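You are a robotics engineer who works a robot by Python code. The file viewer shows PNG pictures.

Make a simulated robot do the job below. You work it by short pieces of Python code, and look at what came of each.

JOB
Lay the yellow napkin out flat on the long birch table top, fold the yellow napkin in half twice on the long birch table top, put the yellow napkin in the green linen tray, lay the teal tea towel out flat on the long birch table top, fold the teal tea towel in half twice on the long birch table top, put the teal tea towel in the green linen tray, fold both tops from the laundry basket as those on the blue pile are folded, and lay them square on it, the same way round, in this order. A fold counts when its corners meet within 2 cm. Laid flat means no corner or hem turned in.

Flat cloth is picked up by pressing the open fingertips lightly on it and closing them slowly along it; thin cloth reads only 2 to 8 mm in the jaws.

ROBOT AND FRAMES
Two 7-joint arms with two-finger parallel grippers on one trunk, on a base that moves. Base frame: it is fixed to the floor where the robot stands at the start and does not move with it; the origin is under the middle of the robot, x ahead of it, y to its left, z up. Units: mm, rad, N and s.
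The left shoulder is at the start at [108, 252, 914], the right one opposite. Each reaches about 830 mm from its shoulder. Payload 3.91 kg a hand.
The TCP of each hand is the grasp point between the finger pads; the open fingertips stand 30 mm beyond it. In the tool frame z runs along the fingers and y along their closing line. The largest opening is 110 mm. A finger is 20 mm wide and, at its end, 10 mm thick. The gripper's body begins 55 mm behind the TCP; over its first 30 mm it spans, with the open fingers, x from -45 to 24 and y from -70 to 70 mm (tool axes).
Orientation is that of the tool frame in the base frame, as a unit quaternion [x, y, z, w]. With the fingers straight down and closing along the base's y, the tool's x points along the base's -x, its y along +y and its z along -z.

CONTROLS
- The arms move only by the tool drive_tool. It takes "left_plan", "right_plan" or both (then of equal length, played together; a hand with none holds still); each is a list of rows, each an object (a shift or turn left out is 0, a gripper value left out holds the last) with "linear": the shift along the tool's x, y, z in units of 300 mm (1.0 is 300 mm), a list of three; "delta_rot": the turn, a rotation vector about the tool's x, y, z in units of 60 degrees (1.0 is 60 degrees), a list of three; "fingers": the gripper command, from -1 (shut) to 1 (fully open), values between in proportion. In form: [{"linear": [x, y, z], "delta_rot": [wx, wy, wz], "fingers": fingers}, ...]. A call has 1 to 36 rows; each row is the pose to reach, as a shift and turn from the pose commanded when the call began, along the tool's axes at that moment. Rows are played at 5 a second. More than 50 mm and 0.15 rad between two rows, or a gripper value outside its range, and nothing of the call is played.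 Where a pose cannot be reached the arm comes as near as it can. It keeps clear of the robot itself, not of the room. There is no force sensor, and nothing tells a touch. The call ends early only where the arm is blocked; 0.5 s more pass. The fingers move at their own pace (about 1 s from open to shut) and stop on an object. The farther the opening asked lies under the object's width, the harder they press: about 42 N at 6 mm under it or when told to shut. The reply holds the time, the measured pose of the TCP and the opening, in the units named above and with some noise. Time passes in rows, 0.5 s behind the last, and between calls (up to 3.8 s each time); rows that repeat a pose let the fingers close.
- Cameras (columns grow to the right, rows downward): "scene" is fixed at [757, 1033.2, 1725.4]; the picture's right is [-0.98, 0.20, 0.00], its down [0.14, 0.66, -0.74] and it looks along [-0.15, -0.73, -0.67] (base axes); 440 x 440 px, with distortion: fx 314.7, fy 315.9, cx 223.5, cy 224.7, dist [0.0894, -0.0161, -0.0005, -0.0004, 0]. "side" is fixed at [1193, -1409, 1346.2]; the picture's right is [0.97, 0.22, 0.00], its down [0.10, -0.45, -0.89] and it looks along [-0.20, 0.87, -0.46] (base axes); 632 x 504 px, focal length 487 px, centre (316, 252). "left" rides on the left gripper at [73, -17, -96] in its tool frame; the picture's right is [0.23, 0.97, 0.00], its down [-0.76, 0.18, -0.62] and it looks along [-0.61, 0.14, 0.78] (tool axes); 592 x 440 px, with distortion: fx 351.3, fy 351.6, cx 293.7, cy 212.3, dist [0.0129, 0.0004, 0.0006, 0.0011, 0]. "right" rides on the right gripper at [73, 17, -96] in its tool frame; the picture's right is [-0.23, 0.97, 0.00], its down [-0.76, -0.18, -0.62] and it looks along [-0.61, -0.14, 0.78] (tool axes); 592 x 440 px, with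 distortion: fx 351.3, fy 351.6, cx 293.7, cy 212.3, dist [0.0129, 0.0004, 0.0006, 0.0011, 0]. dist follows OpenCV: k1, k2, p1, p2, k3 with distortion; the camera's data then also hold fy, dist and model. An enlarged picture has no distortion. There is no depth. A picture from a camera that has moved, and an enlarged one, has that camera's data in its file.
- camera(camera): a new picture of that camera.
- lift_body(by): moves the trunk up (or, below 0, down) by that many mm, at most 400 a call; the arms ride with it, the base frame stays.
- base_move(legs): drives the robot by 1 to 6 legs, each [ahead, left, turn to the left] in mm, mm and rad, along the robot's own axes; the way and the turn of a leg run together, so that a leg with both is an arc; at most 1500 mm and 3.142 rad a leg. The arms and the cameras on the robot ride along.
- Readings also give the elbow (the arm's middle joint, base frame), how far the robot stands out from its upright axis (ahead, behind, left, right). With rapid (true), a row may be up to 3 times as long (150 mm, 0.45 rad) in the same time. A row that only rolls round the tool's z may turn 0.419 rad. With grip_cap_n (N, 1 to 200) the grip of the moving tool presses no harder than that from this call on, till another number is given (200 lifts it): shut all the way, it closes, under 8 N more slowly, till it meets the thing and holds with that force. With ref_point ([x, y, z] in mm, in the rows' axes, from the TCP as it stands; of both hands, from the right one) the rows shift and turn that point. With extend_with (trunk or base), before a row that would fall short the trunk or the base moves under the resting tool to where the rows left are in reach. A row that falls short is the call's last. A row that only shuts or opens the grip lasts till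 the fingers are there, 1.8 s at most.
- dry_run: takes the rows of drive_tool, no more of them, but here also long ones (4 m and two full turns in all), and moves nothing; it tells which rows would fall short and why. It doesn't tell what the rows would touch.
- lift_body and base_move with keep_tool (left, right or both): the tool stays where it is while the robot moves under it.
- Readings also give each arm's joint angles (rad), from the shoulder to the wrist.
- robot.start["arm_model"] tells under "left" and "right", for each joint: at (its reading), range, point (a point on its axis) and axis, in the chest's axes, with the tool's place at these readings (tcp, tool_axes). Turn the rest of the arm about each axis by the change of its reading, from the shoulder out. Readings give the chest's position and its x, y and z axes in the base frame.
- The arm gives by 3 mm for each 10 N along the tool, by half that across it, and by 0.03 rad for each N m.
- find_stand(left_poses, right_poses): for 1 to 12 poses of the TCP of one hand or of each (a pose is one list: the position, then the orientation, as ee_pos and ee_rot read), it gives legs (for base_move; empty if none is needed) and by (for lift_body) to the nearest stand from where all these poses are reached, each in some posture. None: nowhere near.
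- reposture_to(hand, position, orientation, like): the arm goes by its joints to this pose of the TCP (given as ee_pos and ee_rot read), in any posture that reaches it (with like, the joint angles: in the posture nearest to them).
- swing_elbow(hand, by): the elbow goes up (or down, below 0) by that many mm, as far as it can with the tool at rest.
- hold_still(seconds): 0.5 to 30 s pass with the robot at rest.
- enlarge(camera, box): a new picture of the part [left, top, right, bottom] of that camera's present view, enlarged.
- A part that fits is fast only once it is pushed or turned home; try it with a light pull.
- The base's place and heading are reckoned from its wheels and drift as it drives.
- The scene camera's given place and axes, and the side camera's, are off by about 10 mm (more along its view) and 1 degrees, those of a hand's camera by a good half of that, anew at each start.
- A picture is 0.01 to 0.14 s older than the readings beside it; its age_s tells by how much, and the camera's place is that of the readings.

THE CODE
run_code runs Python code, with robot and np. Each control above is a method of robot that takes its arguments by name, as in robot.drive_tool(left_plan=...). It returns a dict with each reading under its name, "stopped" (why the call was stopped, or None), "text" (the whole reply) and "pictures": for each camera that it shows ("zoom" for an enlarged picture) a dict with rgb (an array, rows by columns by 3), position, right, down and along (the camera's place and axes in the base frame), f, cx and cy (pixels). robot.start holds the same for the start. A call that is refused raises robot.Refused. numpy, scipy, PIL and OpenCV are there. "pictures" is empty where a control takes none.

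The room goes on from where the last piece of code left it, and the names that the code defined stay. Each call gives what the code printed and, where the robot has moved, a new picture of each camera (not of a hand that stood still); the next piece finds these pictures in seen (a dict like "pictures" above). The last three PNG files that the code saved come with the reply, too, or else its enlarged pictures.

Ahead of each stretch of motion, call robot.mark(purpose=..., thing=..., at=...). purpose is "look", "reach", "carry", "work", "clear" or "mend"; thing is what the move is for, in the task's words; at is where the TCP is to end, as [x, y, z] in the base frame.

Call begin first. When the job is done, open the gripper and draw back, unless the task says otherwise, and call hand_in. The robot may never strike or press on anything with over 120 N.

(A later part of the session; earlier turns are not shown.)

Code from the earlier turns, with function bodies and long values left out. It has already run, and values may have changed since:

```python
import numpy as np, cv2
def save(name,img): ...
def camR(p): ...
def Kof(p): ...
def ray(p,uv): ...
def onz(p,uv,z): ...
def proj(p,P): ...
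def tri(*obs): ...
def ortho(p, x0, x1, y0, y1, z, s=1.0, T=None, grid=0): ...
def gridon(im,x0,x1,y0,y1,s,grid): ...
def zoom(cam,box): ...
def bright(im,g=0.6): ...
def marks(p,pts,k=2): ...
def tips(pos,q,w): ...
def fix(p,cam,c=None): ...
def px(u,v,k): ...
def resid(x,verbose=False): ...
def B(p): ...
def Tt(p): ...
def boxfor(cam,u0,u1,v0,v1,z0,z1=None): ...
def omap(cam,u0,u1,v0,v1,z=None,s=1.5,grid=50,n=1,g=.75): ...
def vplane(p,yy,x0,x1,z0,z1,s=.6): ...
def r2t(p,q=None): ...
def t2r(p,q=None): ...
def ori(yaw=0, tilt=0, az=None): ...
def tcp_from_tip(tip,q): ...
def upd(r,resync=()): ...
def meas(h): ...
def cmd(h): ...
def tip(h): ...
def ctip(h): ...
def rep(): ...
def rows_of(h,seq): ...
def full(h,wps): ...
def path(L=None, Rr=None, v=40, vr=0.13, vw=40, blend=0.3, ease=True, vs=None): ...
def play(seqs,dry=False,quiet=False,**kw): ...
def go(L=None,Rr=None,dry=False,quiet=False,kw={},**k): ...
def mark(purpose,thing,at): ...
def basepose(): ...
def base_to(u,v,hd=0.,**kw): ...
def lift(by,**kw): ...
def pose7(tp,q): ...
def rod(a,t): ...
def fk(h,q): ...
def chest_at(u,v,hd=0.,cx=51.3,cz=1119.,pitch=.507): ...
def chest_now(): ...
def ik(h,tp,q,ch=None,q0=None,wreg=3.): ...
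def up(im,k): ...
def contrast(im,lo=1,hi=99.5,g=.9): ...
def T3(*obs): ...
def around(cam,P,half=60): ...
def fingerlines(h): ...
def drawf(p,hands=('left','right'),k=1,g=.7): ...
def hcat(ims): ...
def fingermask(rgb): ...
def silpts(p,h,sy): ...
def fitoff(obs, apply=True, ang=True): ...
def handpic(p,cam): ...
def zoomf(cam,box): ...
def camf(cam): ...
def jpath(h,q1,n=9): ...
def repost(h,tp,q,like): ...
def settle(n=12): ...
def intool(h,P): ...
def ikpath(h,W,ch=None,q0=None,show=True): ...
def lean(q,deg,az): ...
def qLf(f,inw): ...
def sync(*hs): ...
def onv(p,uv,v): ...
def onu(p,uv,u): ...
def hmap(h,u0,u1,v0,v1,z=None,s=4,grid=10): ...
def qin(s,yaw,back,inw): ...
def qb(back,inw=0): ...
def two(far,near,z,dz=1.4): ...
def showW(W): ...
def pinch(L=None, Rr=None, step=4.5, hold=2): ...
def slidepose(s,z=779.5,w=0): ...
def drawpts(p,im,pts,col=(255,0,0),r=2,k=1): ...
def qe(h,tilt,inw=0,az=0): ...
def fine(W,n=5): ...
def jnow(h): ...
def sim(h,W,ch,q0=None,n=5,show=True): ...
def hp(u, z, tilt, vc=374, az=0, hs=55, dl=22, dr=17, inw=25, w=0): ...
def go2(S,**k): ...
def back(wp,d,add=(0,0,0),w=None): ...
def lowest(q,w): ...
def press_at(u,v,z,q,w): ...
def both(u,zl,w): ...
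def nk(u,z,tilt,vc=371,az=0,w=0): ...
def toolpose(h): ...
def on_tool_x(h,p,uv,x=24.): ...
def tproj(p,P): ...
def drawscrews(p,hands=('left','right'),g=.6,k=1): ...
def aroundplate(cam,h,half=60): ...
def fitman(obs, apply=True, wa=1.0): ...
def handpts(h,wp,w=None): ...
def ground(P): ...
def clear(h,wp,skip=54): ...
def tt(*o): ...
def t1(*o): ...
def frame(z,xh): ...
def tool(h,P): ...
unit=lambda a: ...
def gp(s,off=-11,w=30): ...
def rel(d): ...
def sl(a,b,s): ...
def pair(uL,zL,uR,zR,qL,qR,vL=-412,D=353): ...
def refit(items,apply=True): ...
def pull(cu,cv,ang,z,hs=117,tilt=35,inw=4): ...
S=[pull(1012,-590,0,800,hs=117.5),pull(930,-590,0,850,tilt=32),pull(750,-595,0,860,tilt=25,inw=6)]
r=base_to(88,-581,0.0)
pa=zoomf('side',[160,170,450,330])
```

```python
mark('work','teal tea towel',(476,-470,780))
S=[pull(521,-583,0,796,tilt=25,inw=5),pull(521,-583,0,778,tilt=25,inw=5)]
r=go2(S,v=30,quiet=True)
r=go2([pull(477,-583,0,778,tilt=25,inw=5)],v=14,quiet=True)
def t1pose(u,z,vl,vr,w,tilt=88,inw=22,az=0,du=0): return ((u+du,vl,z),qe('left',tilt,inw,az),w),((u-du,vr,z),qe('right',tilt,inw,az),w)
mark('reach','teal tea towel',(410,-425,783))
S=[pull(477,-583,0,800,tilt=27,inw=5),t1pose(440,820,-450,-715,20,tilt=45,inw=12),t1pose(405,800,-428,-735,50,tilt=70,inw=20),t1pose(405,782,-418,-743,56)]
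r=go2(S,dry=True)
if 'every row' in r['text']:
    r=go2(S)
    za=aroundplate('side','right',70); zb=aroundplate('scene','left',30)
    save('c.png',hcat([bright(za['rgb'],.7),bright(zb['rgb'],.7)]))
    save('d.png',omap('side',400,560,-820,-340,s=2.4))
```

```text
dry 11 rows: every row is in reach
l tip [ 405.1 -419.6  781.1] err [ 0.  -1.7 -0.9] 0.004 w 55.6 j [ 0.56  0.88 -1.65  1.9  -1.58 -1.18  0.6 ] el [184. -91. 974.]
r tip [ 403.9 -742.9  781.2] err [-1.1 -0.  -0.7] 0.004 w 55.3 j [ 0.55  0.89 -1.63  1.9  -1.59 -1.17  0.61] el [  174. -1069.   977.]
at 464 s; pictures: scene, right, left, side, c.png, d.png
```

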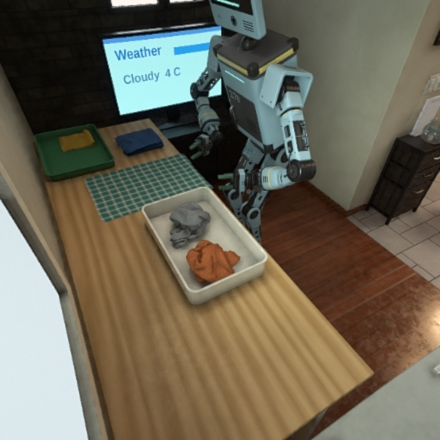

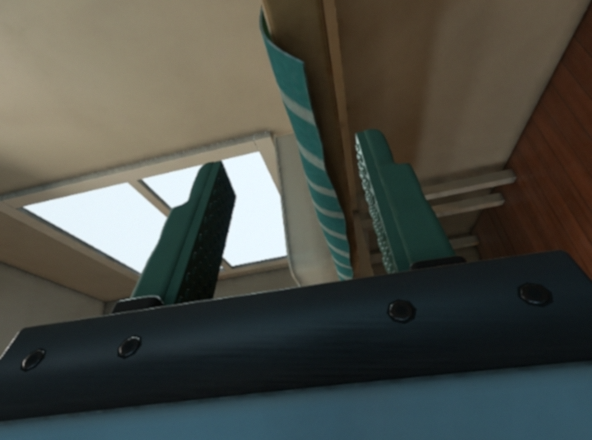

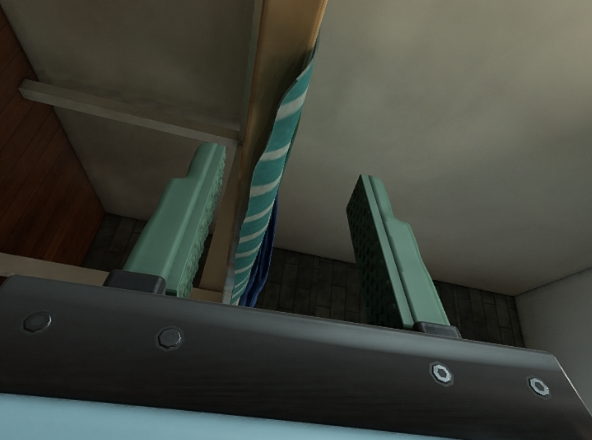

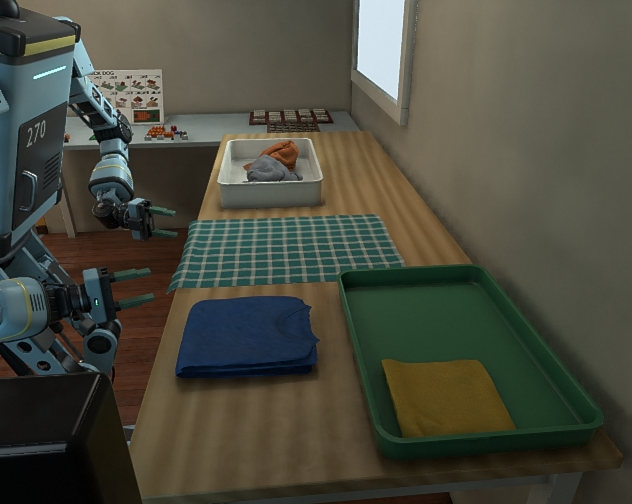

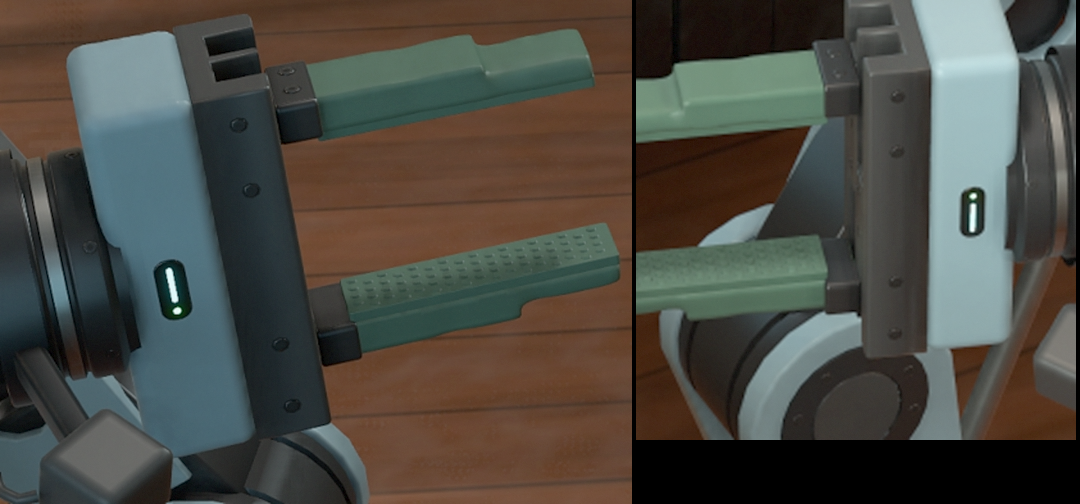

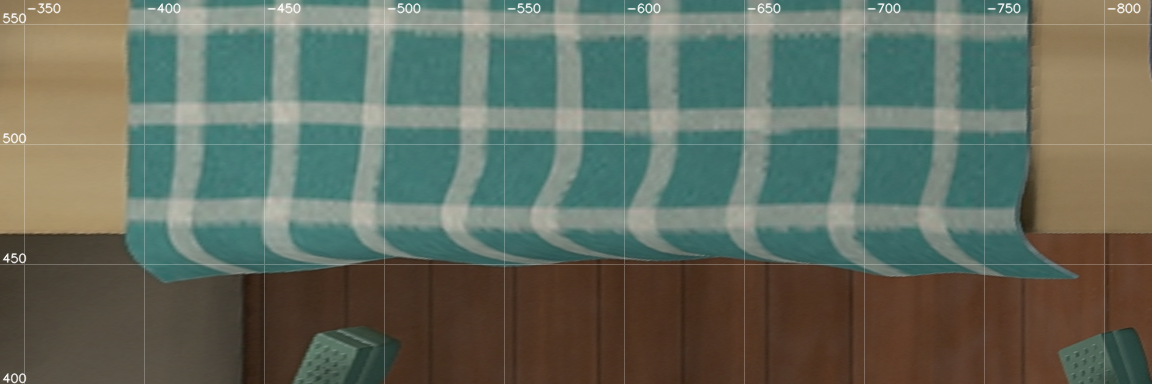

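```python
refit([(za,'right',[(238,125),(251,190),(280,344),(292,405)]),(zb,'left',[(897-636,97),(897-636,152),(895-636,282),(895-636,333)])])
sync('left','right'); rep()
def t1sweep(vl,vr,path=((458,750,58),(457,756,56),(455.5,764,48),(454.5,772,36),(454.5,778,22),(454.5,781,10),(454.5,782,0)),du=0,**k):
    return [t1pose(u,zl+w/2,vl,vr,w,du=du,**k) for u,zl,w in path]
S=t1sweep(-422,-740)
for s in S: print(np.round(s[0][0]),s[0][2])
```

```text
right [0 1 2 3] [-7.  9.]
left [3 2 1 0] [5. 5.]
du,dv,da*400,dz [-2.  -0.5 -0.1 -1.5] res [-0.  -0.9 -0.1 -0.6  0.1  0.1  0.   0.5 -0.1 -0.9 -0.2 -0.6  0.1  0.2
  0.   0.7 -0.  -1.5]
{'d': array([ -1.92302043, -14.28907413,   0.        ]), 'a': np.float64(0.005537145318716771)} (array([  86.45588261, -582.36201592]), np.float64(-0.0009628546812832095))
l tip [ 403.1 -420.1  781.1] err [0. 0. 0.] 0.000 w 55.6 j [ 0.56  0.88 -1.65  1.9  -1.58 -1.18  0.6 ] el [182. -91. 974.]
r tip [ 401.9 -743.4  781.2] err [0. 0. 0.] 0.000 w 55.3 j [ 0.55  0.89 -1.63  1.9  -1.59 -1.17  0.61] el [  172. -1070.   977.]
[ 458. -422.  779.] 58
[ 457. -422.  784.] 56
[ 456. -422.  788.] 48
[ 454. -422.  790.] 36
[ 454. -422.  789.] 22
[ 454. -422.  786.] 10
[ 454. -422.  782.] 0
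at 464 s; pictures: none, as the robot has not moved
```

```python
mark('reach','teal tea towel',(454,-422,782))
S=[t1pose(430,778,-421,-741,58)]+S
r=go2(S,v=16,vw=10)
r=go2([S[-1]]*1) if False else r
za=around('side',(450,-740,782),30); zb=around('scene',(450,-422,782),18)
save('c.png',hcat([bright(za['rgb'],.7),bright(zb['rgb'],.7)]))
```

```text
l tip [ 453.8 -422.1  784.2] err [-0.7 -0.2  2.1] 0.004 w 1.9 j [ 0.65  0.85 -1.62  1.85 -1.5  -1.1   0.62] el [203. -96. 974.]
r tip [ 454.5 -740.7  785.6] err [-0.  -0.7  3. ] 0.020 w 1.9 j [ 0.63  0.85 -1.59  1.84 -1.53 -1.1   0.64] el [  198. -1065.   973.]
at 468 s; pictures: scene, right, left, side, c.png
```

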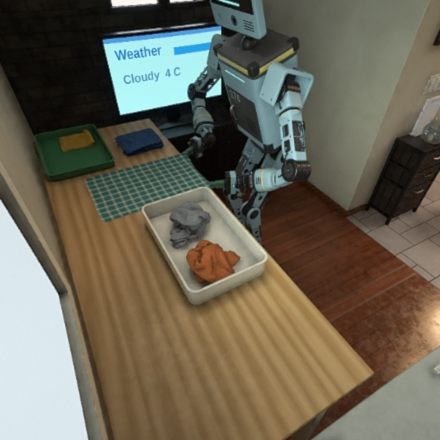

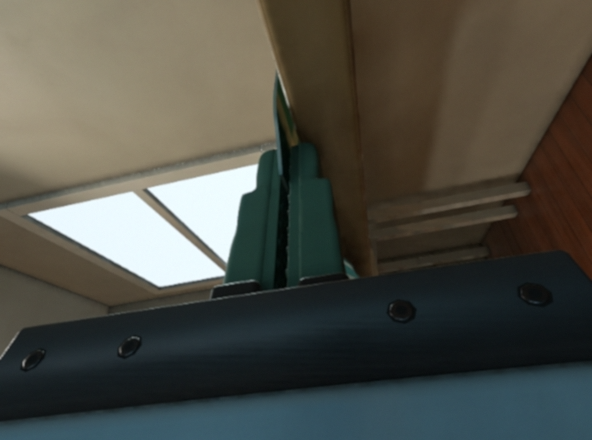

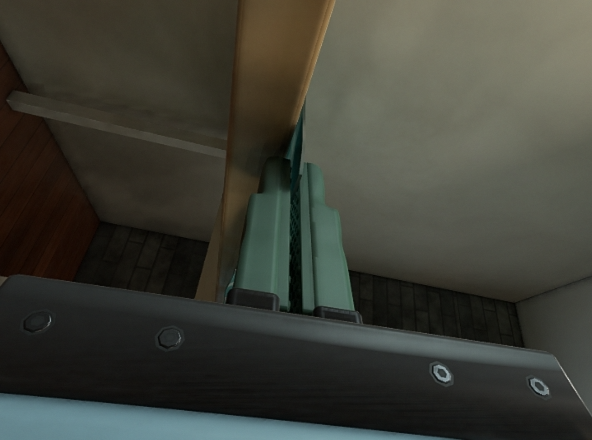

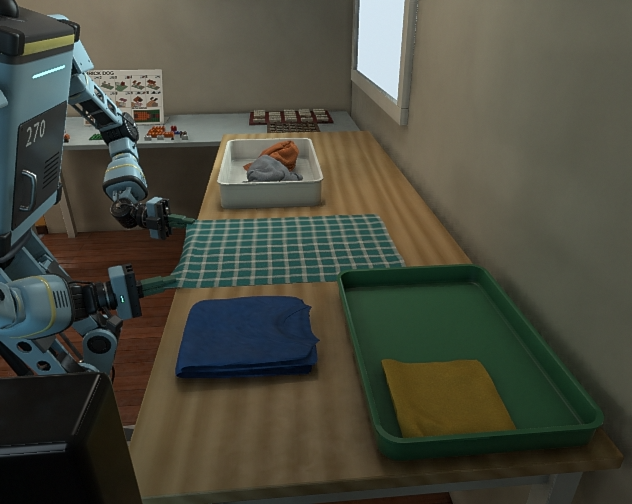

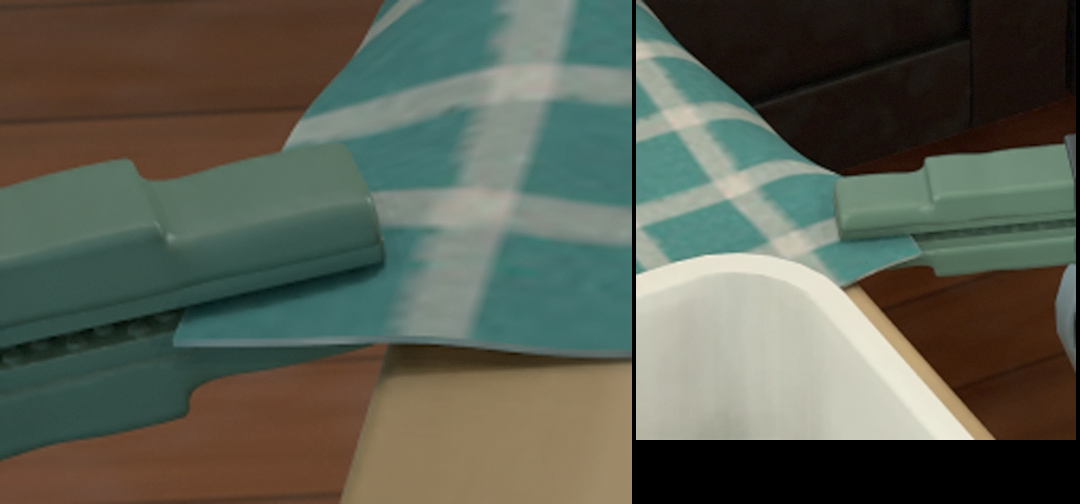

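```python
mark('work','teal tea towel',(495,-422,1080))
F=lambda u,z,t,w=0,vl=-422,vr=-740,**k: t1pose(u,z,vl,vr,w,tilt=t,**k)
S=[F(451,802,85),F(480,850,62),F(515,920,40),F(510,1010,22),F(495,1078,12)]
r=go2(S,dry=True,v=30)
if 'every row' in r['text']:
    r=go2(S,v=30)
    save('c.png',omap('scene',560,950,-840,-330,s=2,n=2))
```

```text
dry 14 rows: every row is in reach
l tip [ 496.8 -421.2 1078.9] err [1.8 0.9 0.9] 0.007 w 1.9 j [ 1.83  0.99 -1.24  2.23  1.64 -1.38 -0.36] el [ 334.  -66. 1201.]
r tip [ 494.8 -739.7 1077.1] err [-0.4  0.3 -0.9] 0.005 w 1.9 j [ 1.81  0.99 -1.22  2.24  1.63 -1.39 -0.36] el [  330. -1095.  1197.]
at 472 s; pictures: scene, right, left, side, c.png
```

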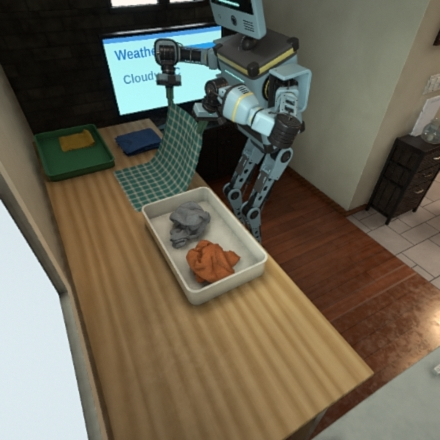

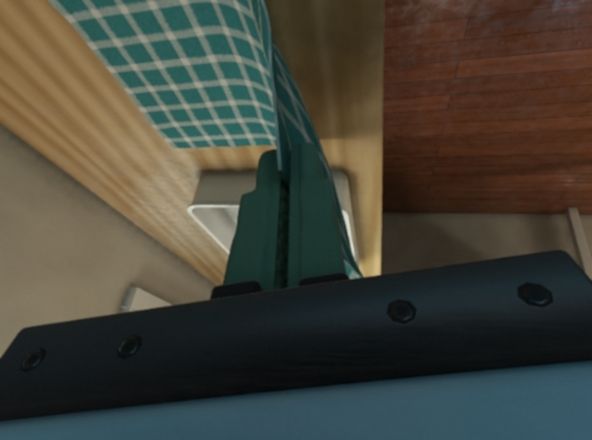

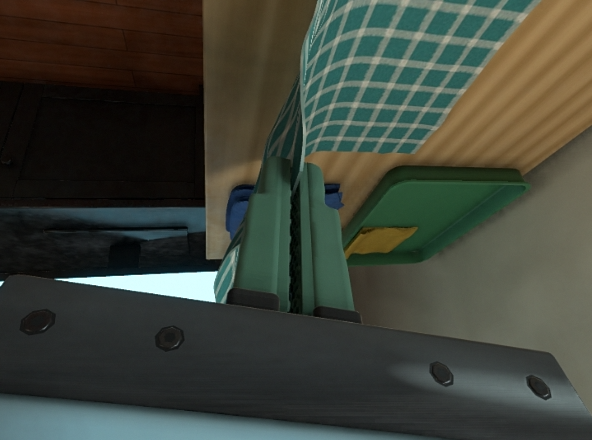

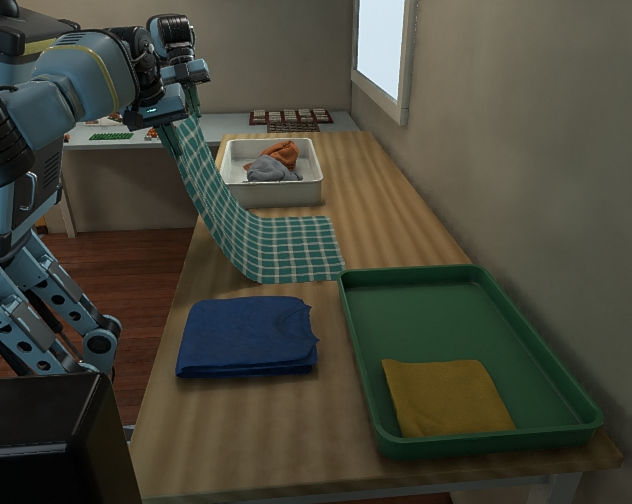

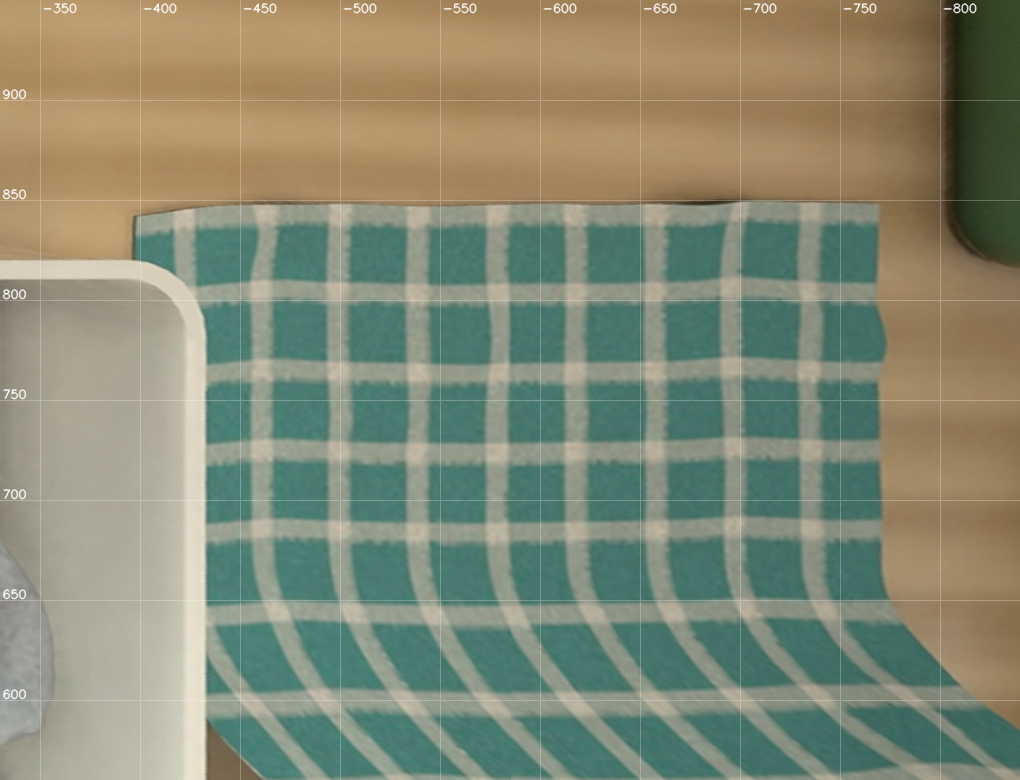

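```python
mark('work','teal tea towel',(730,-422,990))
r=go2([F(505,990,4)],v=30,quiet=True)
r=base_to(310,-582,0.0); rep()
za=aroundplate('side','right',70); zb=aroundplate('scene','left',30)
save('c.png',hcat([bright(za['rgb'],.7),bright(zb['rgb'],.7)]))
```

```text
base (array([ 307.33654867, -577.82865524]), np.float64(0.002037145318716793)) None
l tip [ 728.7 -418.2  991.7] err [0. 0. 0.] 0.000 w 1.9 j [ 1.67  0.96 -1.34  2.12  1.59 -1.3  -0.45] el [ 555.  -73. 1164.]
r tip [ 728.8 -738.4  989. ] err [0. 0. 0.] 0.000 w 1.9 j [ 1.66  0.97 -1.34  2.12  1.58 -1.29 -0.46] el [  557. -1088.  1163.]
at 476 s; pictures: scene, right, left, side, c.png
```

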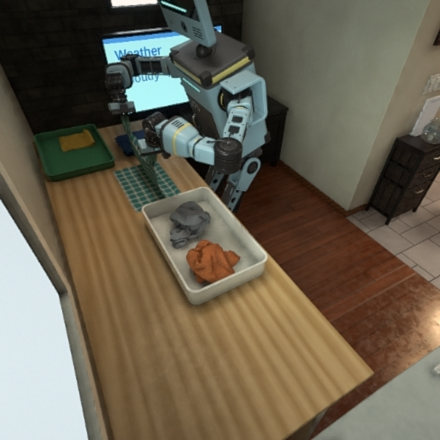

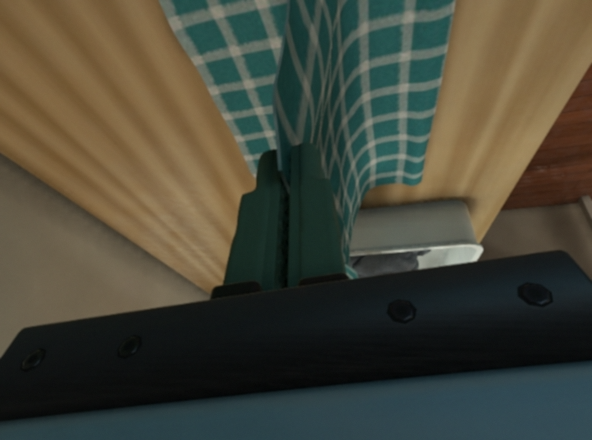

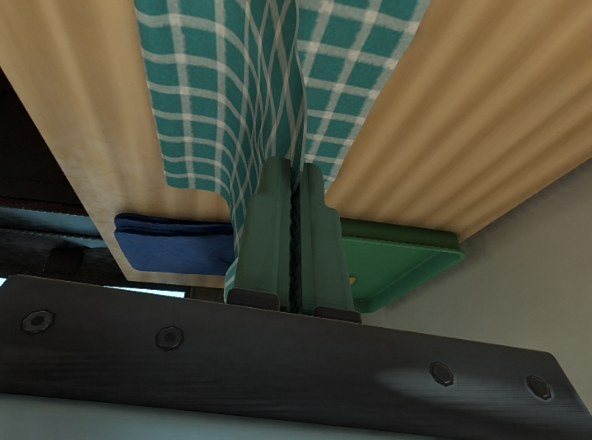

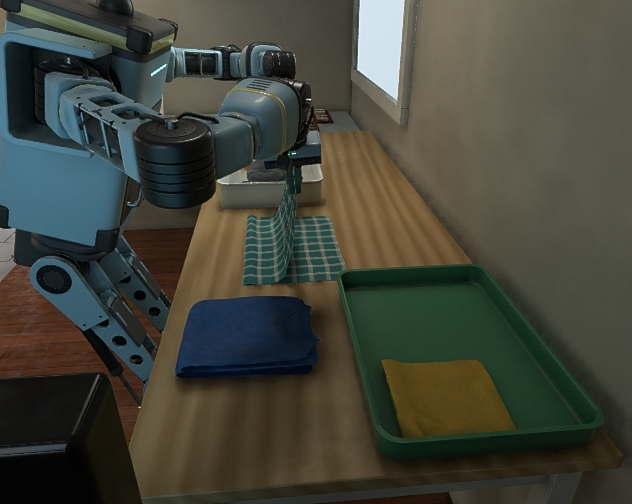

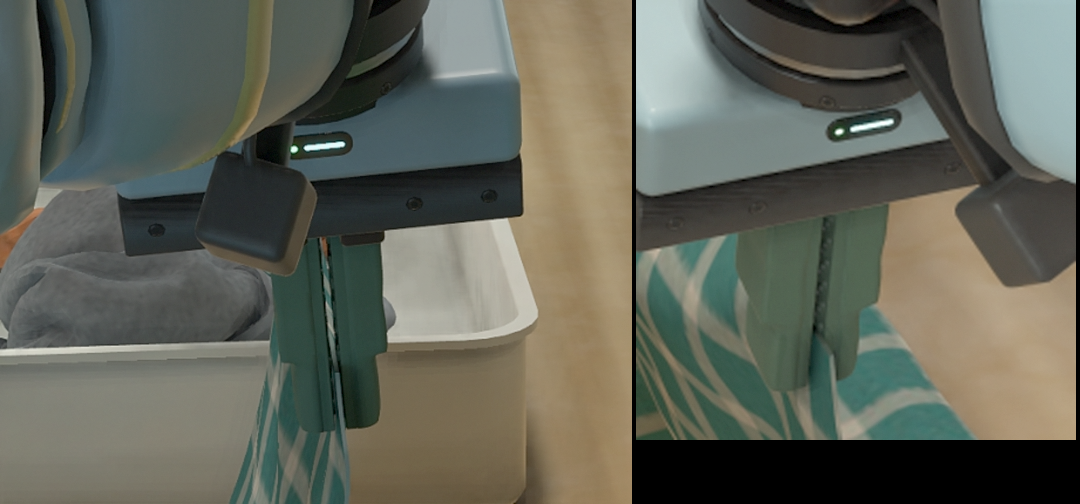

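```python
refit([(za,'right',[(156,231),(414,203),(489,196)]),(zb,'left',[(675-636,224),(757-636,207),(952-636,170)])])
sync('left','right'); rep()
F=lambda u,z,t,w=0,vl=-425,vr=-741,**k: t1pose(u,z,vl,vr,w,tilt=t,**k)
SA=[F(675,1042,-4),F(620,1090,-12),F(556,1024,-22)]
SC=[F(600,1005,-20),F(700,912,-20,du=-1),F(788,830,-25,du=-3),F(820,800,-27,du=-3)]
for s in SA+SC: print(np.round(s[0][0]),clear('left',s[0]),clear('right',s[1]))
r=go2(SA+SC,dry=True,v=30)
save('c.png',omap('side',540,900,-840,-330,s=2))
```

```text
right [3 1 0] [12. -6.]
left [3 2 1] [-0. -2.]
du,dv,da*400,dz [ 1.8 -0.3  1.6  1.3] res [-0.6  0.1  0.2  0.5  0.3  0.2 -0.5  0.4 -0.2  0.5  0.7 -0.3  0.5  1.3]
{'d': array([ -1.87554173, -15.84159154,   0.        ]), 'a': np.float64(0.009437349275709815)} (array([ 309.09909094, -578.0913959 ]), np.float64(0.0059373492757098245))
l tip [ 729.8 -416.8  991.7] err [0. 0. 0.] 0.000 w 1.9 j [ 1.67  0.96 -1.34  2.12  1.59 -1.3  -0.45] el [ 555.  -72. 1164.]
r tip [ 731.2 -737.   989. ] err [0. 0. 0.] 0.000 w 1.9 j [ 1.66  0.97 -1.34  2.12  1.58 -1.29 -0.46] el [  561. -1087.  1163.]
[ 675 -425 1042] (257.3, 243.9, array([ 683., -306., 1110.])) (257.3, 280.0, array([ 692., -760., 1060.]))
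[ 620 -425 1090] (304.0, 290.2, array([ 637., -306., 1156.])) (304.0, 325.4, array([ 640., -760., 1106.]))
[ 556 -425 1024] (236.5, 220.2, array([ 584., -306., 1086.])) (236.5, 255.7, array([ 578., -760., 1036.]))
[ 600 -425 1005] (217.8, 202.1, array([ 626., -306., 1068.])) (217.8, 237.5, array([ 622., -760., 1018.]))
[ 699 -425  912] (124.8, 109.1, array([ 725., -306.,  975.])) (124.8, 144.5, array([ 723., -760.,  925.]))
[ 785 -425  830] (42.1, 24.6, array([ 817., -306.,  891.])) (42.1, 37.7, array([ 884., -795.,  864.]))
[ 817 -425  800] (11.8, -5.5, array([ 836., -292.,  861.])) (11.8, 4.4, array([ 917., -795.,  830.]))
dry 21 rows: every row is in reach
at 476 s; pictures: scene, side, c.png
```

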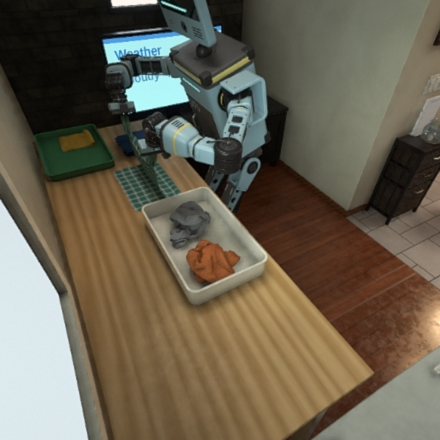

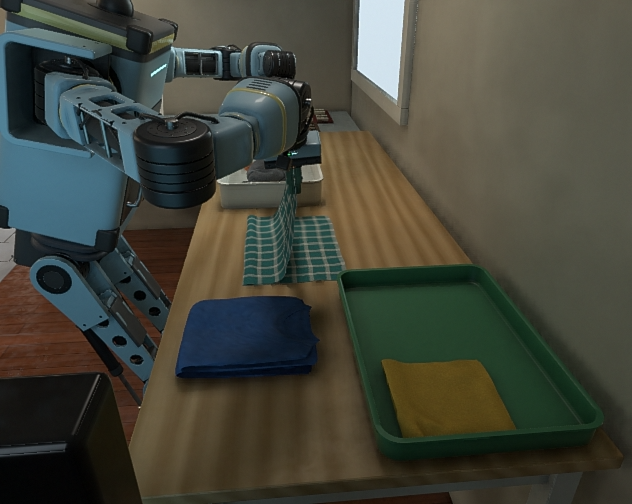

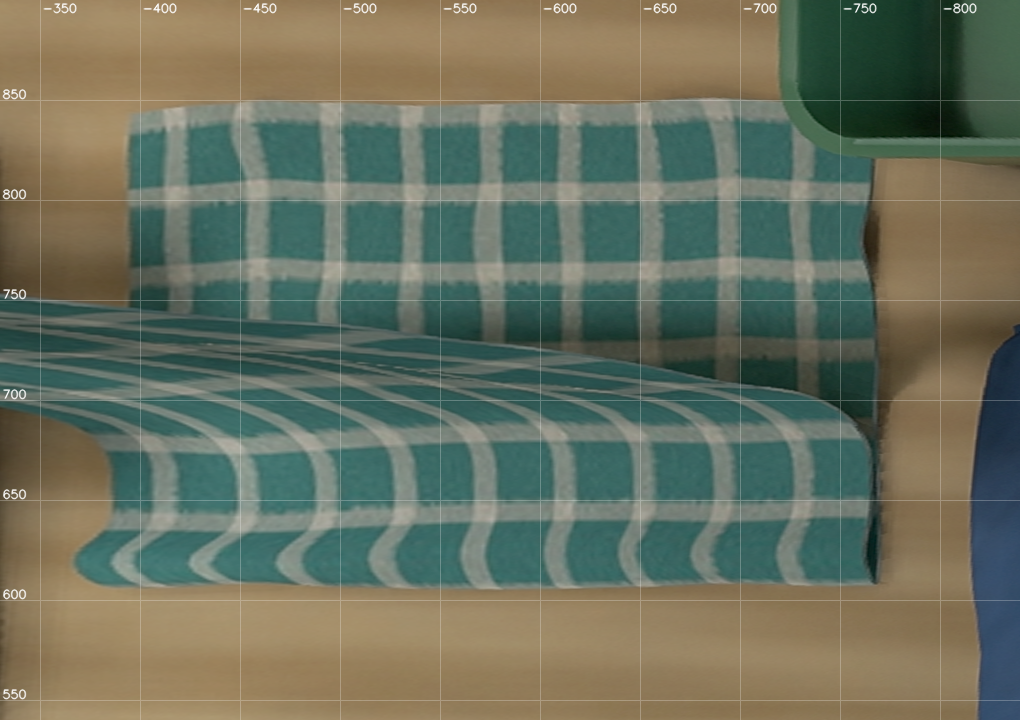

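```python
for t,i,z in ((-27,22,800),(-20,18,802),(-18,17,803),(-20,15,802)):
    s=F(820,z,t,du=-3,inw=i); print(t,i,clear('left',s[0]),clear('right',s[1]))
```

```text
-27 22 (11.8, -5.5, array([ 836., -292.,  861.])) (11.8, 4.4, array([ 917., -795.,  830.]))
-20 18 (15.4, 7.0, array([ 832., -297.,  873.])) (15.4, 35.7, array([ 845., -758.,  816.]))
-18 17 (16.8, 6.5, array([ 843., -298.,  872.])) (16.8, 37.7, array([ 845., -758.,  818.]))
-20 15 (15.8, 13.2, array([ 834., -300.,  879.])) (15.8, 36.5, array([ 845., -757.,  817.]))
at 476 s; pictures: none, as the robot has not moved
```

```python
mark('work','teal tea towel',(817,-425,802))
SA=[F(675,1042,-4),F(612,1088,-12),F(556,1026,-22)]
SC=[F(600,1003,-20),F(700,910,-20,du=-1,inw=20),F(788,830,-20,du=-3,inw=17),F(820,803,-20,du=-3,inw=16)]
r=go2(SA+SC,v=28)
save('c.png',omap('side',540,900,-840,-330,s=2))
za=around('side',(830,-750,790),45); zb=around('scene',(830,-410,790),25)
save('d.png',hcat([bright(za['rgb'],.7),bright(zb['rgb'],.7)]))
```

```text
l tip [ 814.2 -422.5  801.5] err [-2.9  2.6 -1.5] 0.007 w 1.9 j [ 1.48  0.46 -1.48  1.11  1.72 -1.43 -0.94] el [ 634. -203. 1082.]
r tip [ 821.6 -741.   803.3] err [-1.4 -0.1  0.3] 0.005 w 1.9 j [ 1.48  0.48 -1.47  1.08  1.72 -1.45 -0.98] el [ 638. -954. 1086.]
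at 482 s; pictures: scene, right, left, side, c.png, d.png
```

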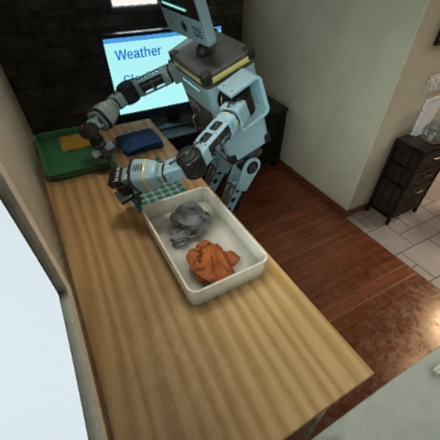

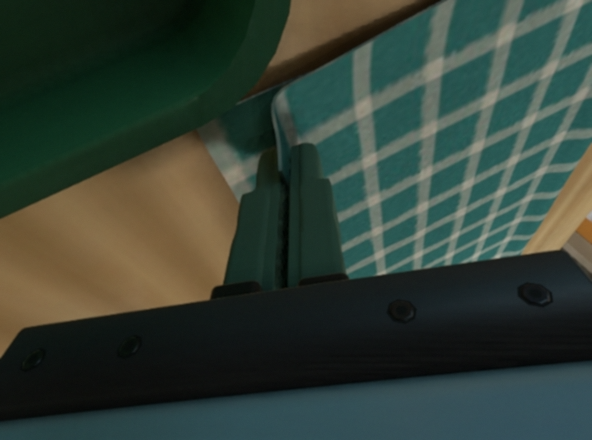

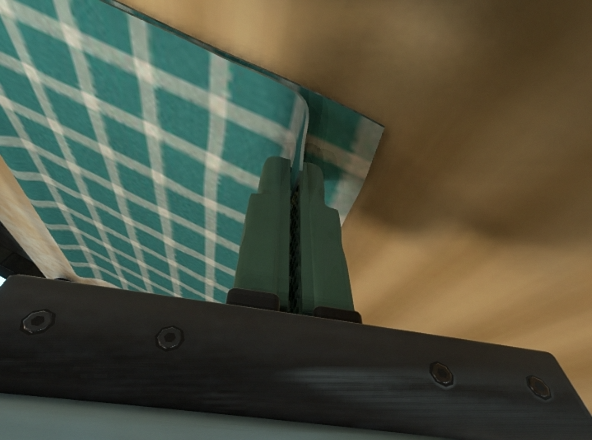

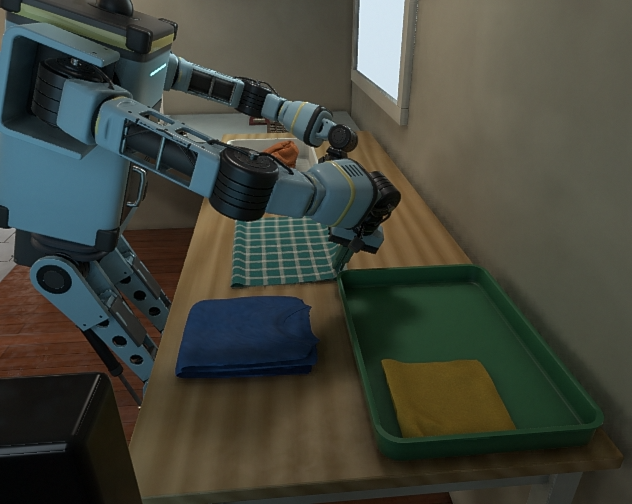

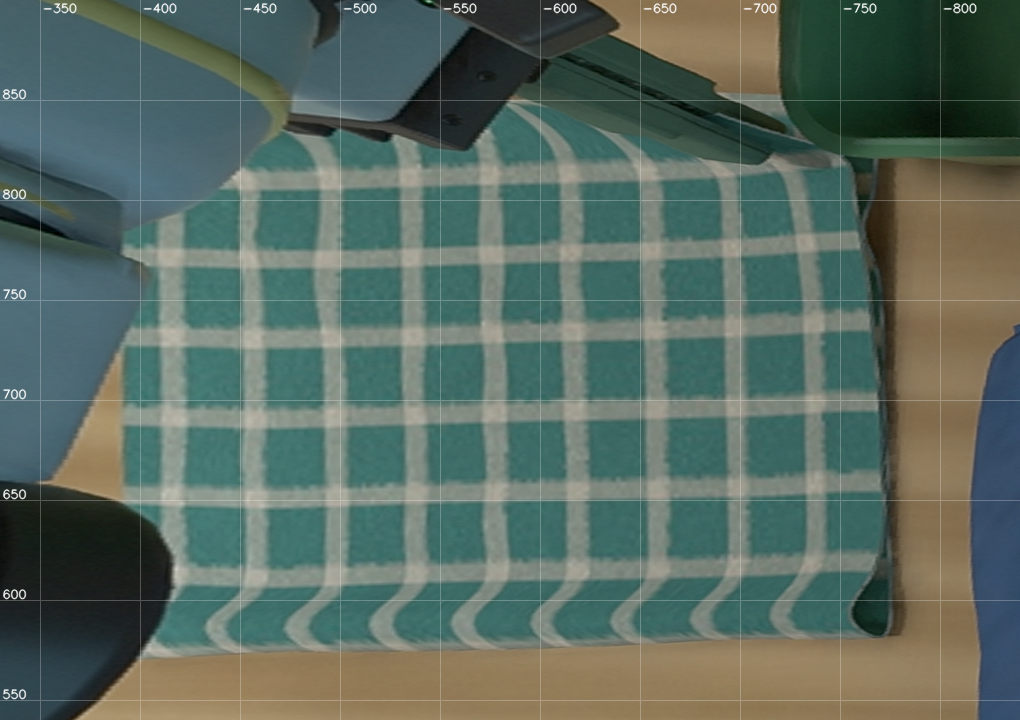

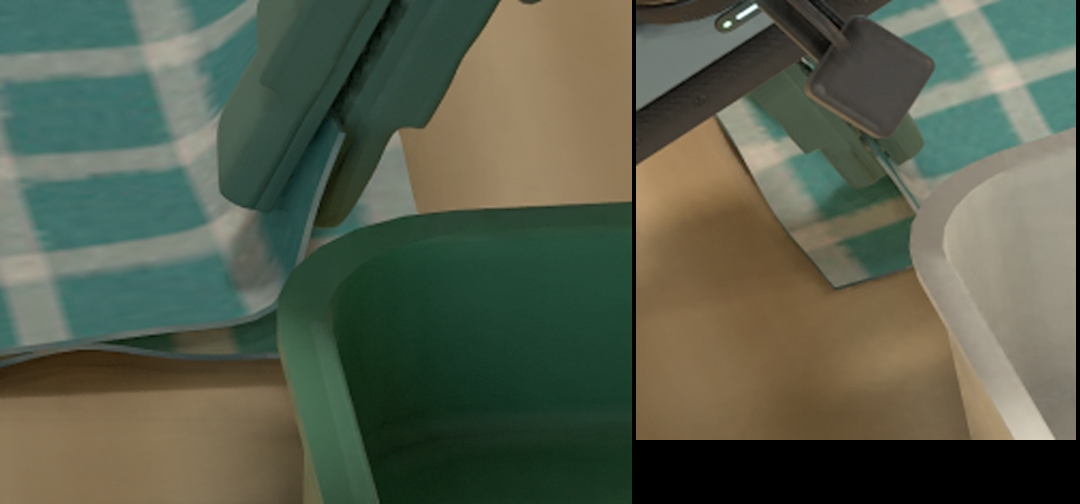

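```python
mark('clear','teal tea towel',(800,-440,880))
e=SC[-1]
S=[tuple(back(x,0,w=16) for x in e),tuple(back(x,14,(3,0,0),w=20) for x in e),tuple(back(x,32,(5,0,0),w=20) for x in e),F(830,880,-12,w=20,vl=-430,vr=-736,inw=14)]
r=go2(S,v=18,vw=10)
save('c.png',omap('side',540,900,-840,-330,s=2))
save('d.png',omap('scene',540,900,-840,-330,s=2))
```

```text
l tip [ 827.2 -430.   880.1] err [-3.  -0.1  0.1] 0.005 w 20.0 j [ 1.62  0.54 -1.47  1.35  1.66 -1.44 -0.78] el [ 635. -179. 1129.]
r tip [ 828.  -735.8  878.9] err [-1.9  0.3 -1.1] 0.004 w 19.9 j [ 1.61  0.57 -1.47  1.35  1.67 -1.44 -0.8 ] el [ 640. -984. 1126.]
at 484 s; pictures: scene, right, left, side, c.png, d.png
```

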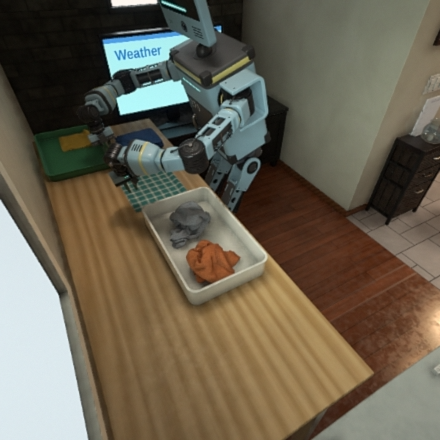

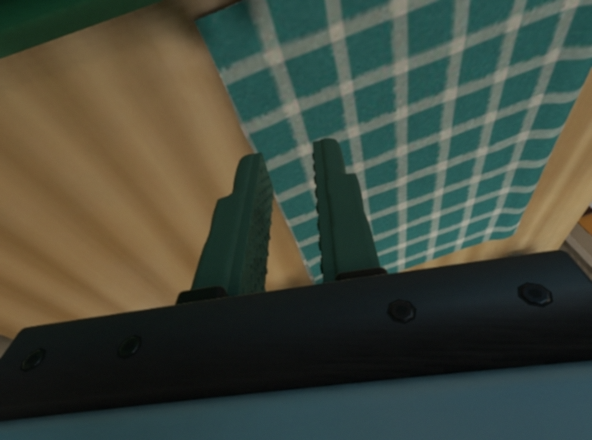

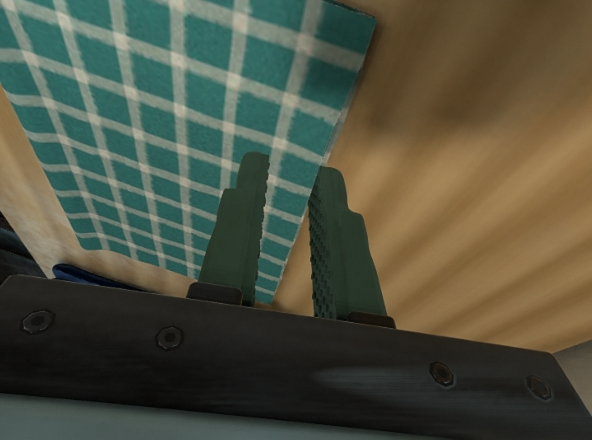

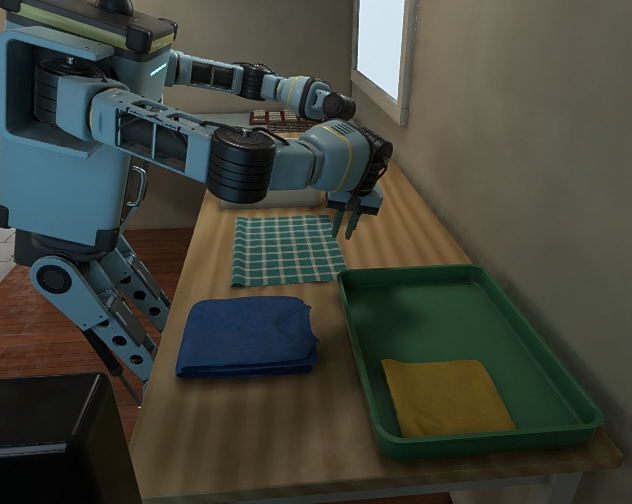

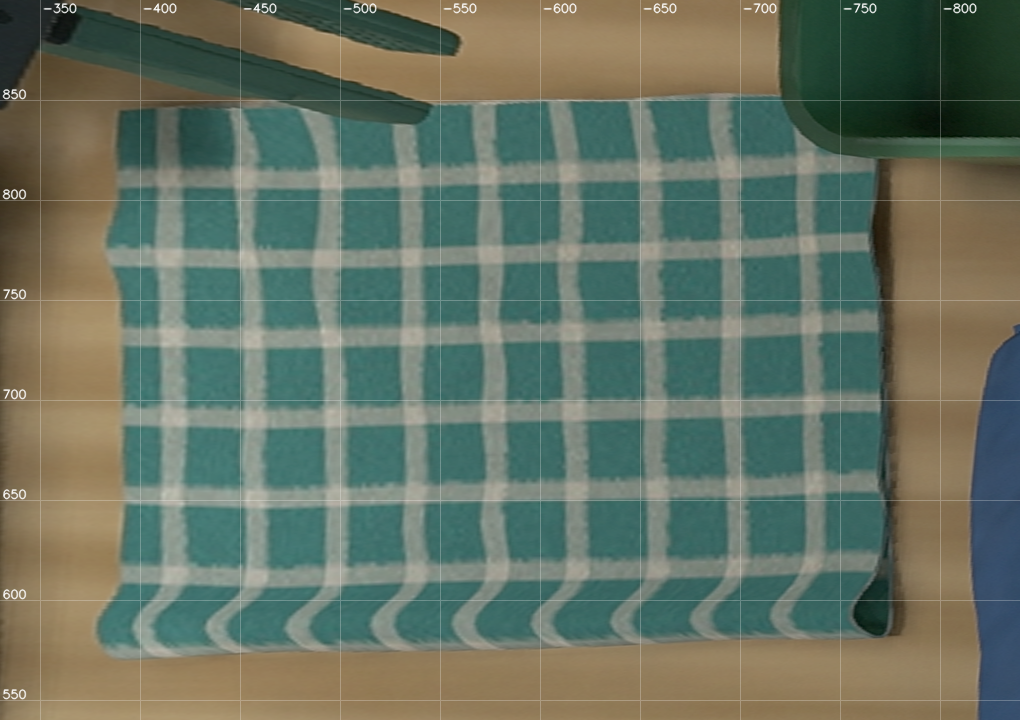

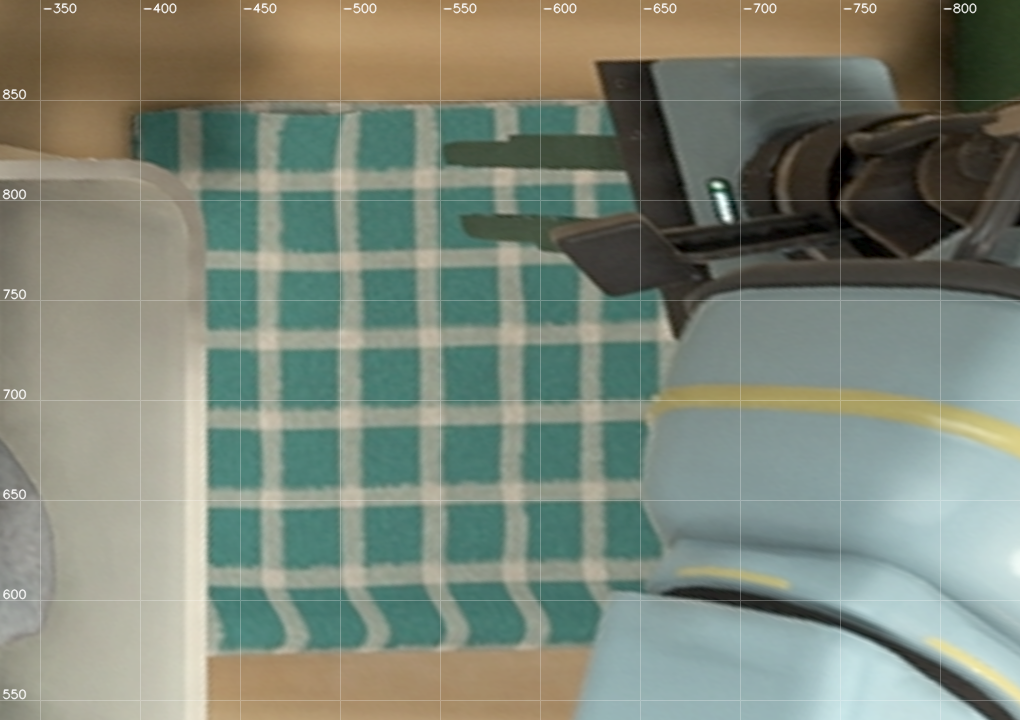

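```python
def spin(cu,cv,ang,z,hs=135,w=96,il=0,ir=0):
    e=np.array([-np.sin(np.radians(ang)),np.cos(np.radians(ang))]); c=np.array([cu,cv],float)
    out=[]
    for h,sg,i in (('left',1,il),('right',-1,ir)):
        q=qe(h,0,i,ang); x=q.apply([1,0,0]); low=x*10*(-1 if x[2]>0 else 1) if abs(i)>0.1 else 0*x
        out.append((np.r_[c+sg*hs*e,z]-low,q,w))
    return tuple(out)
def spinpath(sg,z=779.5):
    il,ir=(-6,-14) if sg>0 else (-14,-6)
    S=[spin(712-17*s,-584-6*s,1.2+(90*sg-1.2)*s,z,il=il,ir=ir) for s in np.linspace(0,1,7)]
    S.append(spin(624,-590,90*sg,z,il=il,ir=ir)); return S
for ub in (250,):
  for sg in (1,-1):
    S=spinpath(sg); ch=chest_at(ub,-585,0,cx=24,cz=1204,pitch=0.345)
    for h,i in (('left',0),('right',1)):
        e,res=sim(h,[(s[i][0],s[i][1]) for s in S],ch,show=False)
        print(ub,sg,h,round(e,1),[np.round(res[k][1],2) for k in (0,30,35)],np.round(res[35][3]),min(clear(h,s[i])[1] for s in S))
```

```text
250 1 left 0.0 [array([ 1.48,  0.51, -1.59,  1.65,  1.13, -1.48, -0.37]), array([ 1.35,  0.24, -1.63,  1.87,  1.1 , -1.55,  1.65]), array([ 1.29,  0.23, -1.69,  2.04,  1.01, -1.6 ,  1.84])] [ 559. -287. 1001.] 24.1
250 1 right 0.0 [array([ 1.48,  0.42, -1.59,  1.58,  1.08, -1.61, -0.38]), array([ 1.54,  0.06, -1.59,  1.02,  1.04, -1.22, -2.07]), array([ 1.5 ,  0.18, -1.62,  1.39,  0.95, -1.32, -1.83])] [ 597. -867. 1062.] 23.5
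250 -1 left 0.0 [array([ 1.48,  0.43, -1.6 ,  1.6 ,  1.09, -1.61, -0.33]), array([ 1.54,  0.02, -1.59,  0.99,  1.05, -1.22, -2.08]), array([ 1.5 ,  0.15, -1.62,  1.37,  0.95, -1.32, -1.83])] [ 598. -313. 1063.] 23.5
250 -1 right 0.0 [array([ 1.48,  0.5 , -1.58,  1.63,  1.13, -1.48, -0.42]), array([ 1.35,  0.27, -1.62,  1.9 ,  1.09, -1.55,  1.64]), array([ 1.29,  0.26, -1.69,  2.07,  1.01, -1.6 ,  1.83])] [ 557. -894. 1001.] 24.1
at 484 s; pictures: none, as the robot has not moved
```

```python
mark('reach','teal tea towel',(712,-449,800))
r=base_to(255,-585,0.0)
S=spinpath(1)
r=go2([spin(720,-584,1.2,840,il=0,ir=-4,w=80),spin(712,-584,1.2,798,il=-6,ir=-14)],quiet=True)
mark('work','teal tea towel',S[-1][0][0])
r=go2([S[0]],v=12,quiet=True)
r=go2(S[1:4],v=18,vr=0.1)
save('c.png',omap('side',450,960,-870,-330,s=1.7))
```

```text
base (array([ 259.71228306, -587.608917  ]), np.float64(-0.004062650724290184)) None
l tip [ 598.3 -487.3  783.8] err [-1.8 -1.7  3.2] 0.005 w 96.1 j [ 1.39  0.49 -1.65  1.93  1.1  -1.52  0.72] el [ 567. -202. 1055.]
r tip [ 806.9 -688.   785. ] err [-0.   0.3  3.1] 0.004 w 95.6 j [ 1.64  0.25 -1.83  1.29  1.16 -1.28 -1.18] el [ 612. -892. 1115.]
at 490 s; pictures: scene, right, left, side, c.png
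```

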